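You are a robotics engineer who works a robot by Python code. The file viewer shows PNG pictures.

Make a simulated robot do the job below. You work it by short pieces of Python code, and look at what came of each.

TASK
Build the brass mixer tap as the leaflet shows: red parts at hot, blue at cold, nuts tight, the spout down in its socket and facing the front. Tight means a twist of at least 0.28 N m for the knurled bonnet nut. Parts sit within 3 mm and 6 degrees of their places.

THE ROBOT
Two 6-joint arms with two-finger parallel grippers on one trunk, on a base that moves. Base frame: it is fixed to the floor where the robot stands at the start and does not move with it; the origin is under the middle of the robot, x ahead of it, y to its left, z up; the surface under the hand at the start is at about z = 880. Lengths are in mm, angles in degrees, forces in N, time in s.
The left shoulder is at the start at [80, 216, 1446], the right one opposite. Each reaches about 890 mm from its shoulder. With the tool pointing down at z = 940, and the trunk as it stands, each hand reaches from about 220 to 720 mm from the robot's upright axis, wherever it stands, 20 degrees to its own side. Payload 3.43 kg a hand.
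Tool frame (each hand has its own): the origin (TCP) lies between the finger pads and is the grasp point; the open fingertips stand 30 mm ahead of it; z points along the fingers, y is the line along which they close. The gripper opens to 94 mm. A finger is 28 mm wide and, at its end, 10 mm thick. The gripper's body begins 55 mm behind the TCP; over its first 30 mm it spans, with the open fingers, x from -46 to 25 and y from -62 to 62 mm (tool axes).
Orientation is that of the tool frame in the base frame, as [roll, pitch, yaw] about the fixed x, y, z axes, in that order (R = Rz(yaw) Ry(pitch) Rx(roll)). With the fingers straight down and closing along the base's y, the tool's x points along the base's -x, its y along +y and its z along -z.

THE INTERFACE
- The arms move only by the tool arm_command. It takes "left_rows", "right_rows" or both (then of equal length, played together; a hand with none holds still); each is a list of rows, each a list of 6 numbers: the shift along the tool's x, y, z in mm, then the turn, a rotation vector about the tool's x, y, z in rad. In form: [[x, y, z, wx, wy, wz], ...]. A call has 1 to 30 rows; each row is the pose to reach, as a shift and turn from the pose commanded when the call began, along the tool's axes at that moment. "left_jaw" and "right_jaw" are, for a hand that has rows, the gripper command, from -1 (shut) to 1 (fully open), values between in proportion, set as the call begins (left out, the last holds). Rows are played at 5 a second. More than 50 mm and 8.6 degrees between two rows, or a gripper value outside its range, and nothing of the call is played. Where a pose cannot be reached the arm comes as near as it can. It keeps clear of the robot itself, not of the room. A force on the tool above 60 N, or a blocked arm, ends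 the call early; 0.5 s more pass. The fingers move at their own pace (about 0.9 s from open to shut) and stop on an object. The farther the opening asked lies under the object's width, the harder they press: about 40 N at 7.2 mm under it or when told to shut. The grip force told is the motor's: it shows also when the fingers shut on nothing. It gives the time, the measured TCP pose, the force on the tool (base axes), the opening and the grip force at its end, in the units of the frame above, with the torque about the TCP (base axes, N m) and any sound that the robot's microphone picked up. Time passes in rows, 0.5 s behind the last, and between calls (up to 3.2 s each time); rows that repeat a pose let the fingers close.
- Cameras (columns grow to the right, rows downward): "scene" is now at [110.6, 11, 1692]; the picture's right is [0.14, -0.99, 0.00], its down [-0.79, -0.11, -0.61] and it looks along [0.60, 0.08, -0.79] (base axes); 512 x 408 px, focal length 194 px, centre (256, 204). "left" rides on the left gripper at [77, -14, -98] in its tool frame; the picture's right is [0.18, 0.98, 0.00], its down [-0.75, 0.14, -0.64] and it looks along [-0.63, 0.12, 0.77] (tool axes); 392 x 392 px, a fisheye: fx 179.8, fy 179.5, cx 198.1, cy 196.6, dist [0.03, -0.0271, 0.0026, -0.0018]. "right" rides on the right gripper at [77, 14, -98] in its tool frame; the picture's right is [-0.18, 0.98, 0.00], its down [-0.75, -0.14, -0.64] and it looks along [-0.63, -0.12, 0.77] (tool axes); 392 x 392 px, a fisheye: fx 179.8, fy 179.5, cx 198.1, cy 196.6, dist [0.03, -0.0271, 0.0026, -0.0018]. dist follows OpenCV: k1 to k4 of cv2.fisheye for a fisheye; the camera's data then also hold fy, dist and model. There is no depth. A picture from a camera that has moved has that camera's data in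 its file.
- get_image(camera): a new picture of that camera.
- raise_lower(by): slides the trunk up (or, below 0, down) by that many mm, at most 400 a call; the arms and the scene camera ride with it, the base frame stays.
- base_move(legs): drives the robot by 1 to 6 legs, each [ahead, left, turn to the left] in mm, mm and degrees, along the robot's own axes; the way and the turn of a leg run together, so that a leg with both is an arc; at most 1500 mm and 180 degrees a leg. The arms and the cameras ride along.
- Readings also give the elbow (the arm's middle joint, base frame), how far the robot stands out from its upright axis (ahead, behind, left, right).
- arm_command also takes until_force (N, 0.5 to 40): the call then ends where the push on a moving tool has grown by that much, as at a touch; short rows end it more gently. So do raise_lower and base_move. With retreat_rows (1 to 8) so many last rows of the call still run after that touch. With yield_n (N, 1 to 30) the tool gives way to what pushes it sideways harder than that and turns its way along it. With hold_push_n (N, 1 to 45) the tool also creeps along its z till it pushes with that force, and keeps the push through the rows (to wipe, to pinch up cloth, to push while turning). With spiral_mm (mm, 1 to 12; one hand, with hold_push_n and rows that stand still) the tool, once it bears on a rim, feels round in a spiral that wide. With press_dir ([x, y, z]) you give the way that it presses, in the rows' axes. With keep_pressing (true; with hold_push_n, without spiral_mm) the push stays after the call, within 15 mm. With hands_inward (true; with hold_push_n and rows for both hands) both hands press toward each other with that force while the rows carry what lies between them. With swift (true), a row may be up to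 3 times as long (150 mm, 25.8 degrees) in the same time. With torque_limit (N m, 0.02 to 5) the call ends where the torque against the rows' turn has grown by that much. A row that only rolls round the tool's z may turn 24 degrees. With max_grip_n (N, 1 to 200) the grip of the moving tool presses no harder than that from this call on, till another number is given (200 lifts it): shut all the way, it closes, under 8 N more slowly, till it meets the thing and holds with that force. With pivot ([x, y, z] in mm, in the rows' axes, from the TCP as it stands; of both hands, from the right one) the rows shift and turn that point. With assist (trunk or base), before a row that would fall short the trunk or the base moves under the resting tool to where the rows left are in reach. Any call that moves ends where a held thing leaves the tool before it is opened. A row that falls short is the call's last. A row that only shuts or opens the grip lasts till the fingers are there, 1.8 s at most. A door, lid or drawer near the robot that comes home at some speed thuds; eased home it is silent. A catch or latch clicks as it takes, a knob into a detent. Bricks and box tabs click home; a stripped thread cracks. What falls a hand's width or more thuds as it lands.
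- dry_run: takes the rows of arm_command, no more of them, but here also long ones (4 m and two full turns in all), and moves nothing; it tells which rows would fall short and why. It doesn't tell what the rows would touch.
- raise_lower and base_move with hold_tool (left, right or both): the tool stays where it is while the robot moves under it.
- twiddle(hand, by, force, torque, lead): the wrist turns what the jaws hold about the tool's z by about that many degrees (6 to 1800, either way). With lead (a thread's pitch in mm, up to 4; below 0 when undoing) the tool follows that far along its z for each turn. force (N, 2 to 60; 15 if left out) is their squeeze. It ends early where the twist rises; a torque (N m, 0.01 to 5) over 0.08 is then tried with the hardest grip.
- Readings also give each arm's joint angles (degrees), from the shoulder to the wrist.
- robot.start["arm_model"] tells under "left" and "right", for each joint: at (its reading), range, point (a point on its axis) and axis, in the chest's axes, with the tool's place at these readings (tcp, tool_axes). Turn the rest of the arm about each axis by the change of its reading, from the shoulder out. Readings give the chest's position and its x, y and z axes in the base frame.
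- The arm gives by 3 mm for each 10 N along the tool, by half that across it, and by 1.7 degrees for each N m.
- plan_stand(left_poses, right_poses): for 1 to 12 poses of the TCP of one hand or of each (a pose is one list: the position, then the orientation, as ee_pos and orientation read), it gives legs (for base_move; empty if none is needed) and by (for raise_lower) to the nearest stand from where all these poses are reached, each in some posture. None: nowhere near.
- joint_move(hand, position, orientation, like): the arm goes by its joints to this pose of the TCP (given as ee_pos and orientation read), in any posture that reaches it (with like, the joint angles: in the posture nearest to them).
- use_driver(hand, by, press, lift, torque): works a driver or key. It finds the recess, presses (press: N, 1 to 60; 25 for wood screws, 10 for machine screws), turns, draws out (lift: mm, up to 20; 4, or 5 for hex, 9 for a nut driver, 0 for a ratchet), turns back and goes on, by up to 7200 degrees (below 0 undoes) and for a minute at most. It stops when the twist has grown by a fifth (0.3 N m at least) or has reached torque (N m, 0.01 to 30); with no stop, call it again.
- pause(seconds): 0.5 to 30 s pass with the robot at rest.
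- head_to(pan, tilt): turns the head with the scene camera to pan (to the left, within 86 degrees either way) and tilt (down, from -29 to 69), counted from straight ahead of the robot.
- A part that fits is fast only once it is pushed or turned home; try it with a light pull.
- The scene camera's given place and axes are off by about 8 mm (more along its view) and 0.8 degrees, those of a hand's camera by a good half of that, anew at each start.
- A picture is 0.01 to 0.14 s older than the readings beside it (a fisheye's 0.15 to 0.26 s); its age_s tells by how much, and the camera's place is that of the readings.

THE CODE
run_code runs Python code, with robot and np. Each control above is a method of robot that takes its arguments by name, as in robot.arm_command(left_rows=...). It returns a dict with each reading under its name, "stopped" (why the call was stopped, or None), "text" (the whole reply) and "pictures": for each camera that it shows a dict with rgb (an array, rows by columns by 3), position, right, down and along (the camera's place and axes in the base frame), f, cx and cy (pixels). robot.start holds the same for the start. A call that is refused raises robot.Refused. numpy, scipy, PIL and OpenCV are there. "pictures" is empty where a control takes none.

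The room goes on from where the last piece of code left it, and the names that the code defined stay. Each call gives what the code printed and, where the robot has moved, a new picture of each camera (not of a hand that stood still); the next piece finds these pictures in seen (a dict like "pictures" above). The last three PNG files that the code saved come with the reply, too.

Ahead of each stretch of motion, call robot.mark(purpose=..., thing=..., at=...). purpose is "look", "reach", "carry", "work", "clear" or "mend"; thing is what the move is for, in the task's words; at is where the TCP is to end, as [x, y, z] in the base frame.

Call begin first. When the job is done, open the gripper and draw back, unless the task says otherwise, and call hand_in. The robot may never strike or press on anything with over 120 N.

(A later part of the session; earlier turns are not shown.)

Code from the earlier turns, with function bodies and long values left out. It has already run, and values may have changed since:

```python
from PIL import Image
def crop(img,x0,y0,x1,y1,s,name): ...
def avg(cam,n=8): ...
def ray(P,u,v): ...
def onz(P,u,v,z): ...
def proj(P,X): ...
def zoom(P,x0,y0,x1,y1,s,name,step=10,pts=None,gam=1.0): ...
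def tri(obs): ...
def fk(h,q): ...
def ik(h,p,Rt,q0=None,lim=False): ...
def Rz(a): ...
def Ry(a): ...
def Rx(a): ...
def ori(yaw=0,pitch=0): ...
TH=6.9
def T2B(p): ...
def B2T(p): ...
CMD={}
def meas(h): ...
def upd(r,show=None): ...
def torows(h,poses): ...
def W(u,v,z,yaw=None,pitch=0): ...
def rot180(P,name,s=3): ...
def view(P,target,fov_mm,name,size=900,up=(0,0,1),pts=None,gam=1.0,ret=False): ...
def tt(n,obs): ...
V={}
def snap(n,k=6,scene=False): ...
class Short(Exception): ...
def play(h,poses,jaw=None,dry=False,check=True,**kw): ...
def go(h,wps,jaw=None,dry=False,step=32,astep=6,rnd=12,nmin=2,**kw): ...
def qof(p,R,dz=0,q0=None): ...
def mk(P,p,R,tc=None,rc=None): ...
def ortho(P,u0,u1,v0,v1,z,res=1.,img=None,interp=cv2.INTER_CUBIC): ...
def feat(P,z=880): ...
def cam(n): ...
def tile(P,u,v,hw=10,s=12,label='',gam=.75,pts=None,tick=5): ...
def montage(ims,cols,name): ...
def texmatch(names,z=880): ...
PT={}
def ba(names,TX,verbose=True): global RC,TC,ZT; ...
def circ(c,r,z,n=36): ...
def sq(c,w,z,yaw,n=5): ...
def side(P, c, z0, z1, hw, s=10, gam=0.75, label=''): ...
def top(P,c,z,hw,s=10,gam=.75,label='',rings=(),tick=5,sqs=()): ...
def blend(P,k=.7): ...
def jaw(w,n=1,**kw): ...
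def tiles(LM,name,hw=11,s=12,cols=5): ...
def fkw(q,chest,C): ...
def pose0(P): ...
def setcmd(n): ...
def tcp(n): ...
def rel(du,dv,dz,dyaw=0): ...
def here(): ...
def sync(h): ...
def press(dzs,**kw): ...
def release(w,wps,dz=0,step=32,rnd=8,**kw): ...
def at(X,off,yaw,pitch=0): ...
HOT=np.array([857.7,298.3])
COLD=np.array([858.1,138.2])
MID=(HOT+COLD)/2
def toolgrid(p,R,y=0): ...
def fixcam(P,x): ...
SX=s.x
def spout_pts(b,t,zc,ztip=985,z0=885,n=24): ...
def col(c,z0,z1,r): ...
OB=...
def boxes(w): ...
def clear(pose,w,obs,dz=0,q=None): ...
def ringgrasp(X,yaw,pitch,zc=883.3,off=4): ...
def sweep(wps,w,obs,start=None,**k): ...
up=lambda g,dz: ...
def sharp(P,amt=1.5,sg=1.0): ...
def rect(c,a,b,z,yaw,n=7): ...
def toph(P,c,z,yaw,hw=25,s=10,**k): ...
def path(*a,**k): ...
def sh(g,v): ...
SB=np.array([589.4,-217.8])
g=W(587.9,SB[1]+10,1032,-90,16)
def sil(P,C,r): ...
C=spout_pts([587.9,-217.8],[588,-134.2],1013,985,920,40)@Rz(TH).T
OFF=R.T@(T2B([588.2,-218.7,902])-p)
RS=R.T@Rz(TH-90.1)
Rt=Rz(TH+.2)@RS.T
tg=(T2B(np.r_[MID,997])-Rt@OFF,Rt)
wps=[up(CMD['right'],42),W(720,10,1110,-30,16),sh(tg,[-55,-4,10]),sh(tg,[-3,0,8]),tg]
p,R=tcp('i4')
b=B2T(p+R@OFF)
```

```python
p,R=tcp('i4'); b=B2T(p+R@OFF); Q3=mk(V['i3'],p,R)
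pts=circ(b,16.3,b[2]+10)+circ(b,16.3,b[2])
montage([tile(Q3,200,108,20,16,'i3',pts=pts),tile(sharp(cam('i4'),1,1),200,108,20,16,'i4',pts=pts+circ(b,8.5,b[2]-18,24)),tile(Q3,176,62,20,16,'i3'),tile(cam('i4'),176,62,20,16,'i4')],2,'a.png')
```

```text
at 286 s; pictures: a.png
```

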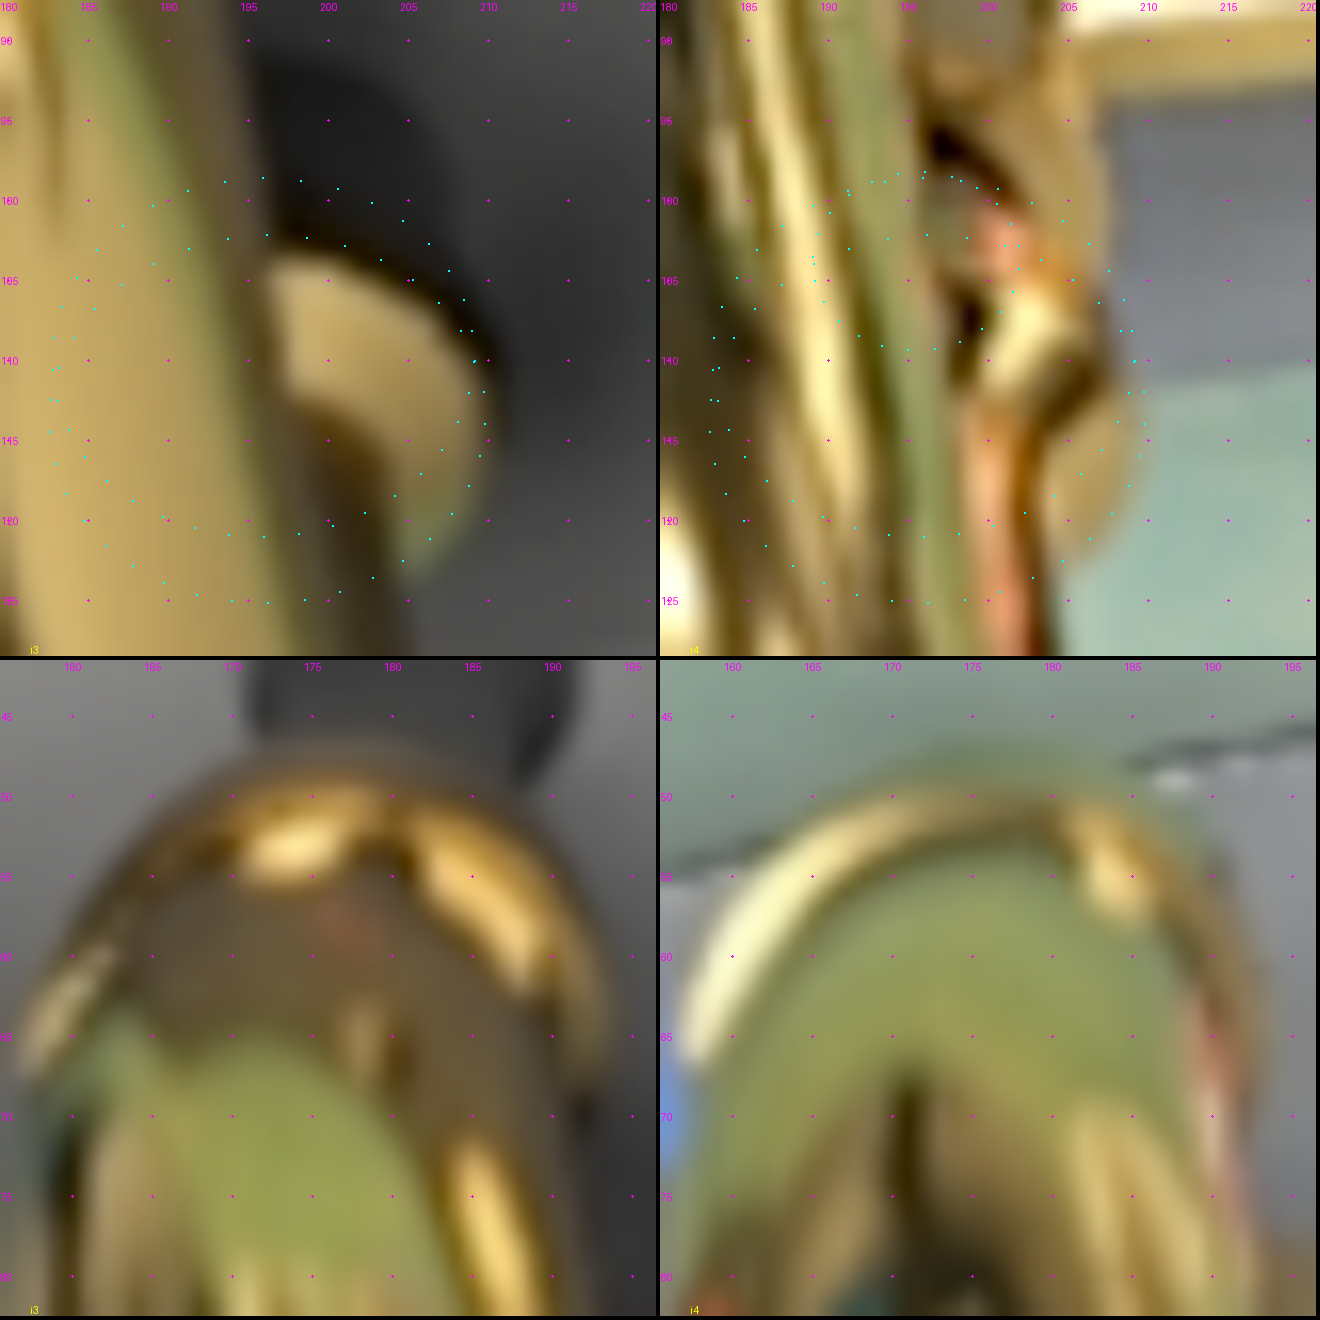

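```python
r=go('right',[rel(0,.1,-33)],step=4.5,until_force=7)
P=snap('i5',8); p,R=tcp('i5'); b=B2T(p+R@OFF); print(B2T(p),b)
montage([tile(sharp(cam('i5'),1,1),200,108,22,14,'i5',pts=circ(b,16.3,b[2]+10)+circ(MID,17,969,18))],2,'a.png')
```

```text
t 288.2 T [ 846.97  219.24 1093.4 ] ori [-179.7, 16.1, -173.2] F [-0.8, -0.6, -0.3] M [0.07, -0.06, -0.01] w 21.5 gf 39.8 q [-4.4, 27.7, 0.0, 85.6, -5.5, -98.1, 18.0] chest [148.5, 256.7, 1503.2]
>> right joints allow a turn about the tool's z of: [150.0, -190.0]
  meas-cmd [-0.25  1.03 -0.81] [-0.29 -0.14 -0.22]
[ 847.06  218.68 1094.34] [857.97 218.29 964.14]
at 288 s; pictures: scene, right, a.png
```

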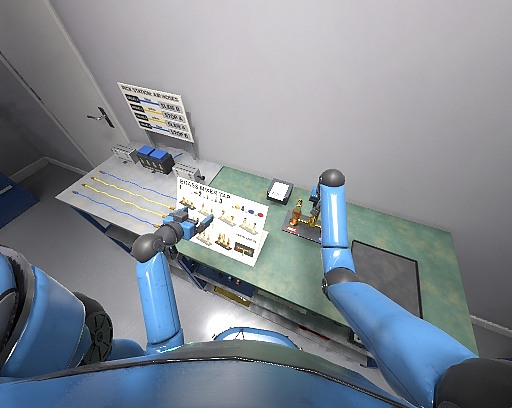

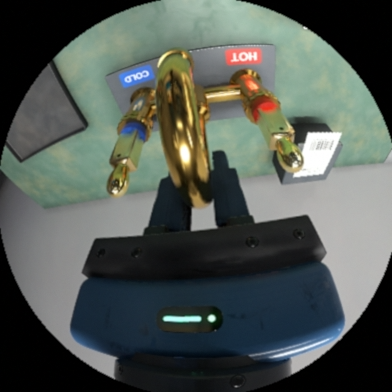

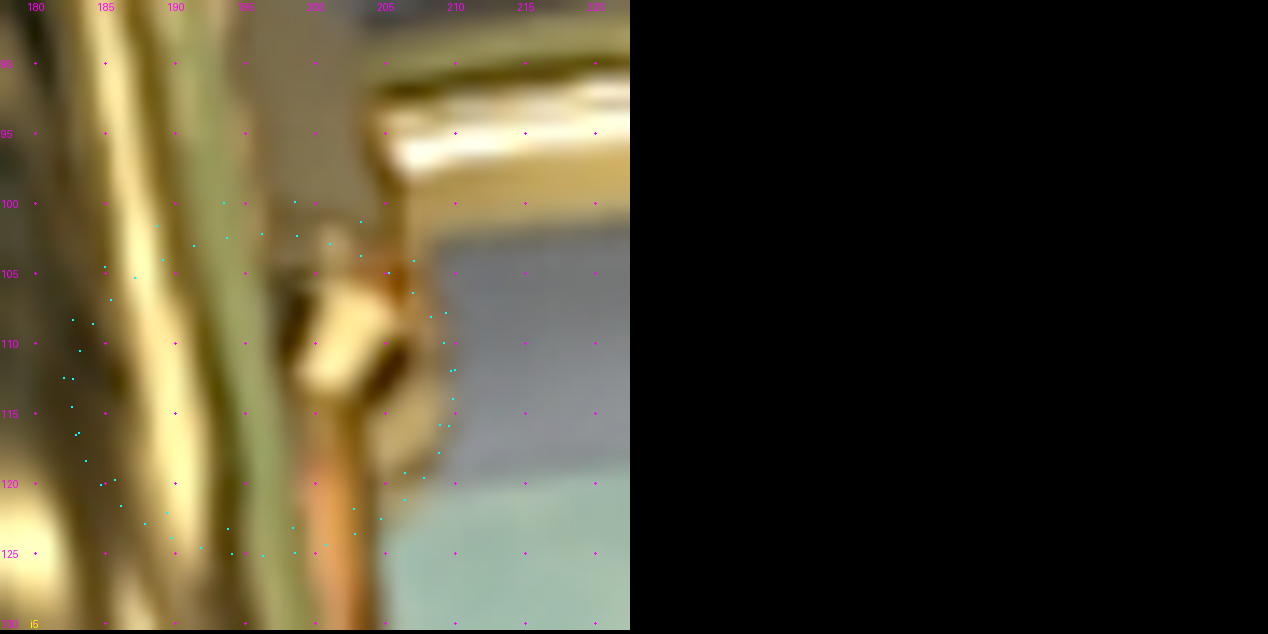

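```python
robot.mark(purpose='work',thing='spout',at=CMD['right'][0].tolist())
r=press([-2.5,-5,-7.5,-7.5,-7.5])
P=snap('i6',8); p,R=tcp('i6'); b=B2T(p+R@OFF); print(B2T(p),b)
montage([tile(sharp(cam(n),1,1),200,108,22,14,n) for n in ('i5','i6')],2,'a.png')
```

```text
t 289.3 T [ 845.59  218.6  1093.4 ] ori [-179.8, 16.2, -173.1] F [-0.6, -0.3, 14.6] M [-0.04, 0.13, -0.01] w 21.5 gf 40.5 q [-4.4, 27.7, 0.0, 85.1, -5.5, -97.7, 18.0] chest [145.6, 256.6, 1503.4]
>> right joints allow a turn about the tool's z of: [150.0, -190.0]
  here [ 845.63  218.75 1093.43]
[ 845.6   219.02 1093.7 ] [856.62 218.73 963.52]
at 289 s; pictures: scene, a.png
```

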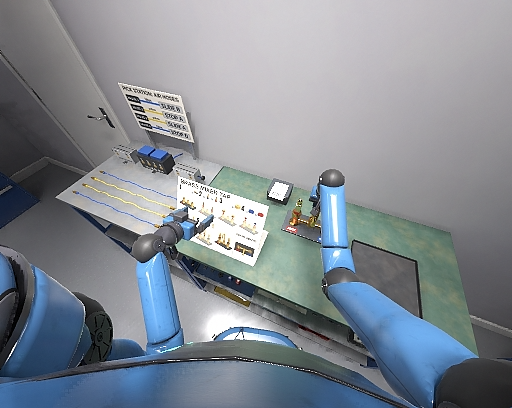

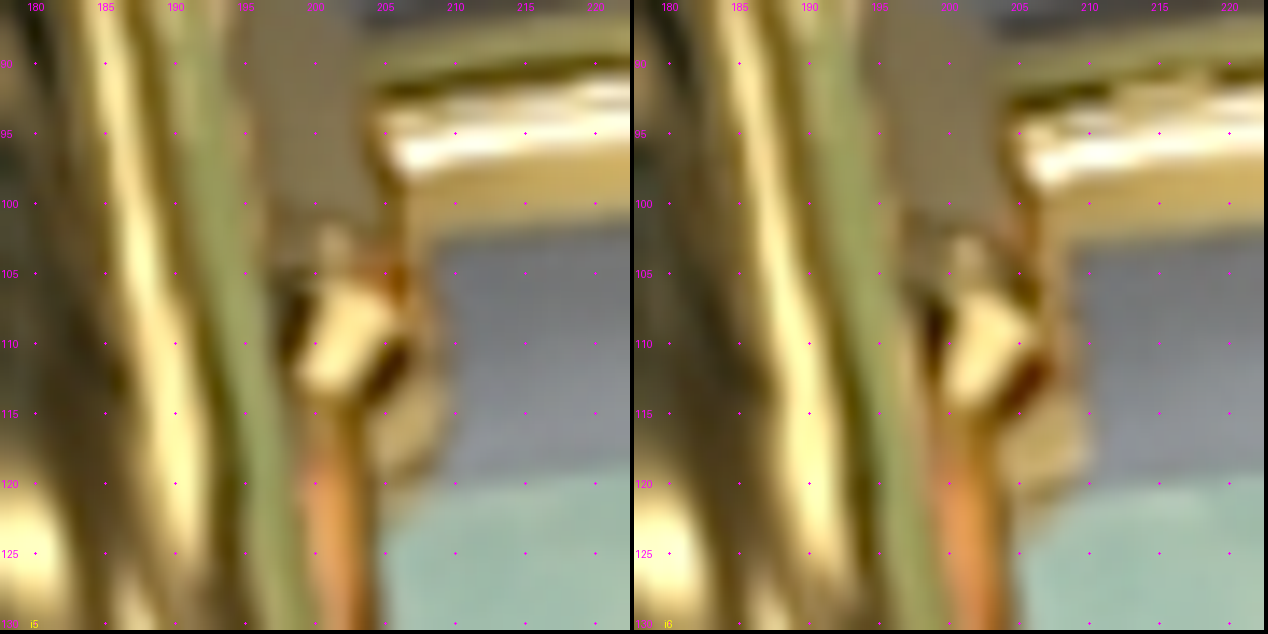

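```python
fin=W(730,70,1105,42,42)
robot.mark(purpose='clear',thing='spout',at=fin[0].tolist())
r=press([4,7.3])
sync('right'); c=CMD['right']
OB['spout']=np.array([np.r_[p,11] for p in spout_pts(MID,MID-[84,0],1013+62,1026,965,40)])
wps=[up(c,80),sh(c,[-60,-75,80]),fin]
assert sweep(wps,44,['spout','tap'],rnd=6)>=7
release(44,wps,step=26,rnd=6)
P=snap('j1',10,scene=True)
view(cam('j1'),T2B([840,218,1005]),300,'a.png',1100,gam=.8)
montage([side(cam('j1'),c_,925,1090,28,6,label=n) for n,c_ in (('hot',HOT),('mid',MID),('outlet',MID-[83.6,.3]),('cold',COLD))],4,'b.png')
```

```text
t 290.2 T [ 846.64  218.97 1093.8 ] ori [-179.8, 15.9, -173.2] F [-0.9, -0.6, 1.5] M [0.01, -0.02, 0.0] w 21.5 gf 40.5 q [-4.4, 27.7, 0.0, 85.5, -5.5, -98.2, 17.9] chest [148.6, 256.8, 1503.3]
>> right joints allow a turn about the tool's z of: [150.0, -190.0]
  here [ 846.92  218.66 1094.15]
out of reach [ 796.43  155.55 1174.15] [   1.05   23.88    0.    107.91   -4.48 -116.33   11.5 ]
out of reach [ 786.34  142.88 1172.8 ] [   2.48   21.87    0.    110.89   -3.79 -116.76    9.77]
{'spout': ((10, 6), array([ 847.,  219., 1095.])), 'tap': ((36, 9), array([ 847.,  219., 1095.]))}
Traceback (most recent call last):
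  File "code90", line 9, in <module>
    release(44,wps,step=26,rnd=6)
    ~~~~~~~^^^^^^^^^^^^^^^^^^^^^^
  File "code30", line 4, in release
    return play('right',[(p1,R)]*3+path(p1,R,wps,step,6,rnd),jaw=w,**kw)
  File "code15", line 9, in play
    if 'every row is in reach' not in t: raise Short(t)
                                         ^^^^^^^^^^^^^^
Short: right hand would fall short: row 10 (row 10: joint 5 at its end (1 is at the shoulder); short by 6.0 mm and 0.0 degrees; another posture of the arm reaches the last pose; with assist the robot looks for a place from which the rows are in reach)
at 290 s; pictures: scene
```

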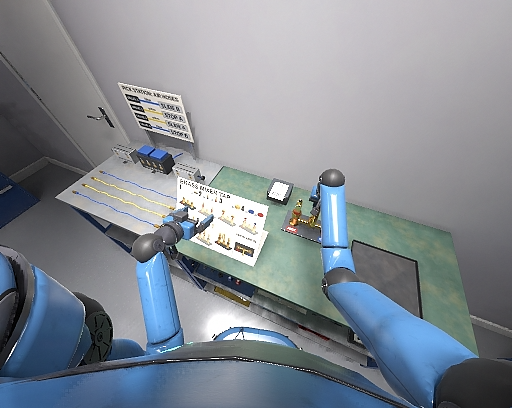

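```python
wps=[up(c,80),(sh(c,[-55,-80,80])[0],ori(18+TH,29)),fin]
assert sweep(wps,44,['spout','tap'],rnd=6)>=7
release(44,wps,step=26,rnd=6)
P=snap('j1',10,scene=True)
view(cam('j1'),T2B([840,218,1005]),300,'a.png',1100,gam=.8)
montage([side(cam('j1'),c_,925,1090,28,6,label=n) for n,c_ in (('hot',HOT),('mid',MID),('outlet',MID-[83.6,.3]),('cold',COLD))],4,'b.png')
```

```text
{'spout': ((10, 6), array([ 847.,  219., 1095.])), 'tap': ((36, 9), array([ 847.,  219., 1095.]))}
t 294.8 T [ 729.37   68.17 1101.4 ] ori [-180.0, 42.4, -131.0] F [-0.5, -0.2, -0.3] M [0.01, -0.02, -0.01] w 44.4 gf 0.1 q [28.2, -1.8, 0.0, 119.4, 33.6, -90.1, -46.8] chest [149.0, 257.0, 1503.4]
>> right joints allow a turn about the tool's z of: [210.0, -120.0]
  meas-cmd [-0.63 -1.83 -3.6 ] [ 0.3  -0.26  0.1 ]
Traceback (most recent call last):
  File "code91", line 4, in <module>
    release(44,wps,step=26,rnd=6)
    ~~~~~~~^^^^^^^^^^^^^^^^^^^^^^
  File "code30", line 4, in release
    return play('right',[(p1,R)]*3+path(p1,R,wps,step,6,rnd),jaw=w,**kw)
  File "code15", line 17, in play
    if not soft: raise Short('move did not end as planned')
                 ^^^^^^^^^^^^^^^^^^^^^^^^^^^^^^^^^^^^^^^^^^
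Short: move did not end as planned
at 295 s; pictures: scene, right
```

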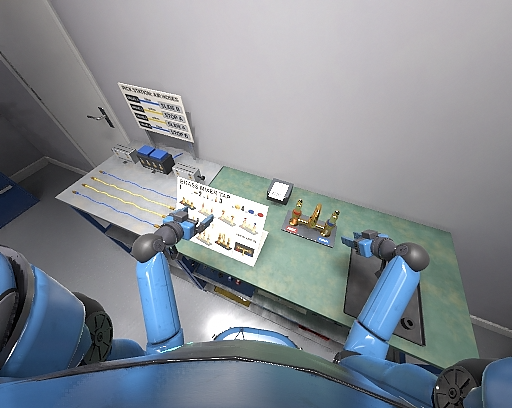

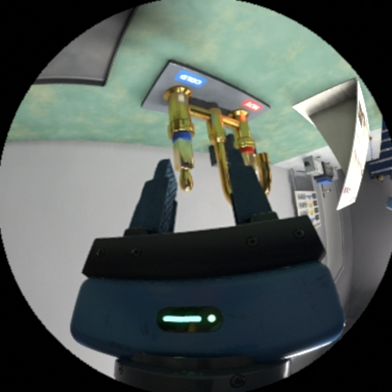

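```python
P=snap('j1',10,scene=True)
view(cam('j1'),T2B([840,218,1005]),300,'a.png',1000,gam=.8)
montage([side(cam('j1'),c_,925,1090,28,6,label=n) for n,c_ in (('hot',HOT),('mid',MID),('outlet',MID-[83.6,.3]),('cold',COLD))],4,'b.png')
S=fixcam(avg('scene',6),SX)
def sp_(a): return spout_pts(MID,MID+(Rz(a)@[-83.6,0,0])[:2],1075,1026,965,16)@Rz(TH).T
montage([Image.fromarray(view(S,T2B([830,218,1000]),300,'',520,pts=sp_(a),ret=True)) for a in (-6,0.2,6)],3,'c.png')
```

```text
at 295 s; pictures: a.png, b.png, c.png
```

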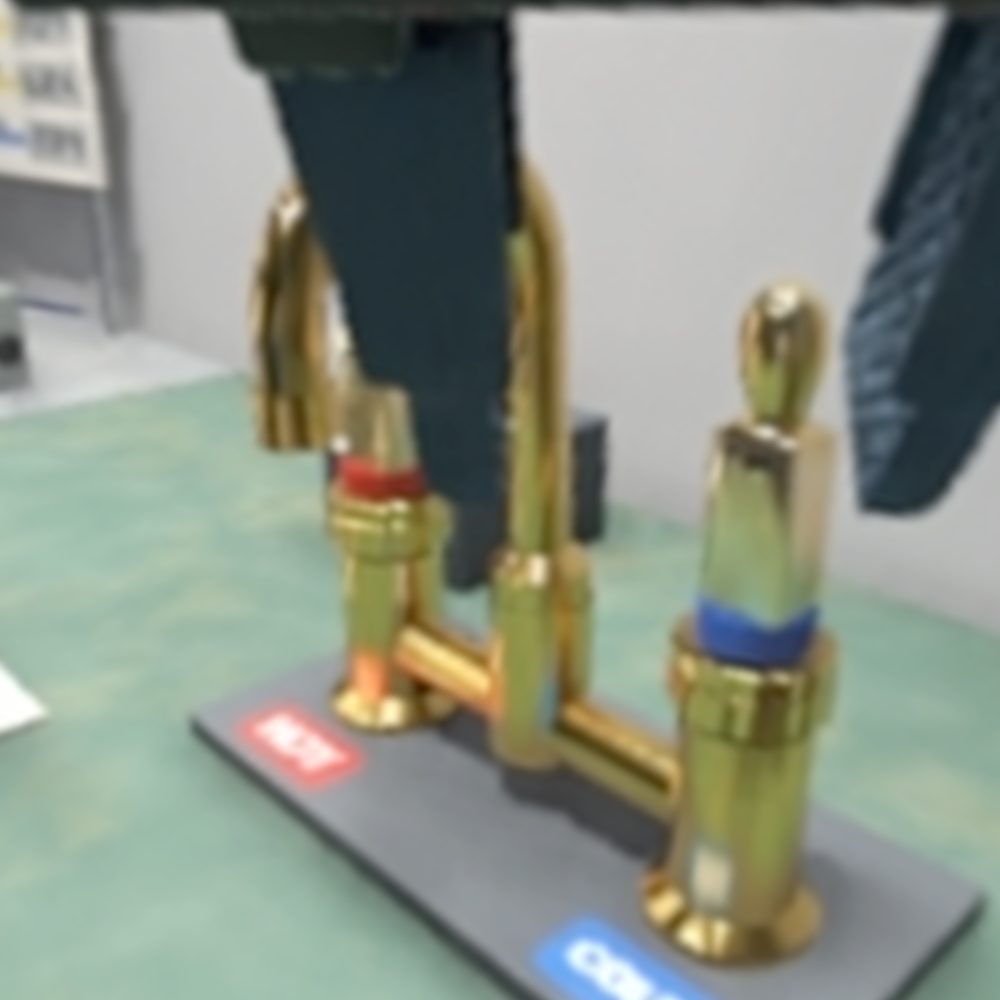

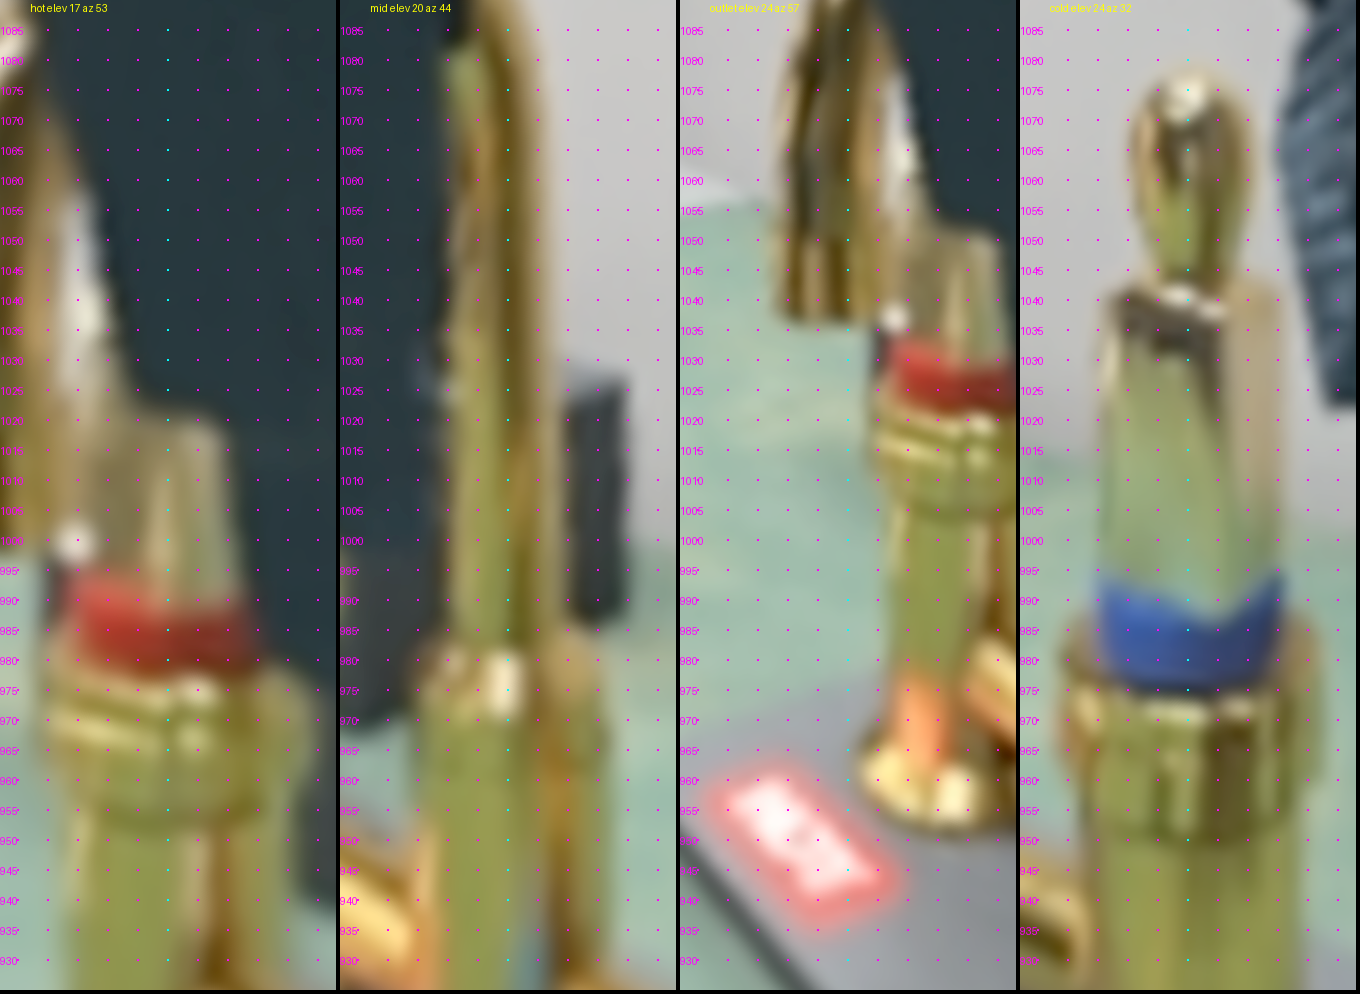

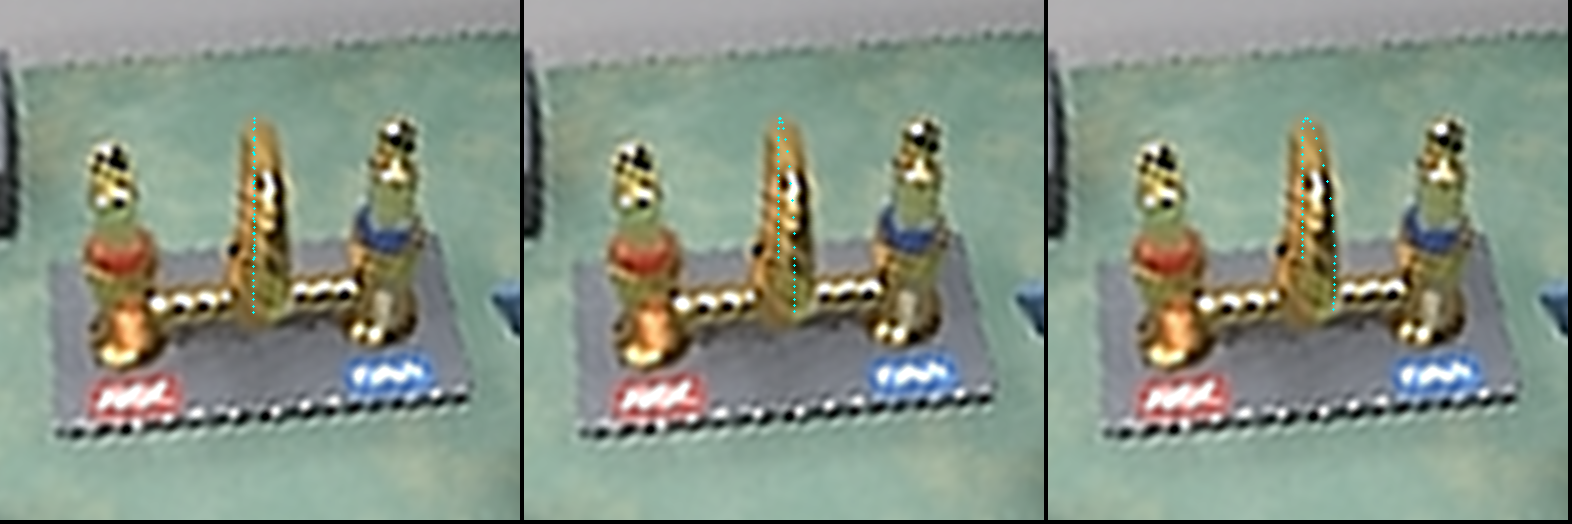

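Request:
hand_in()

```text
Handed in.
```

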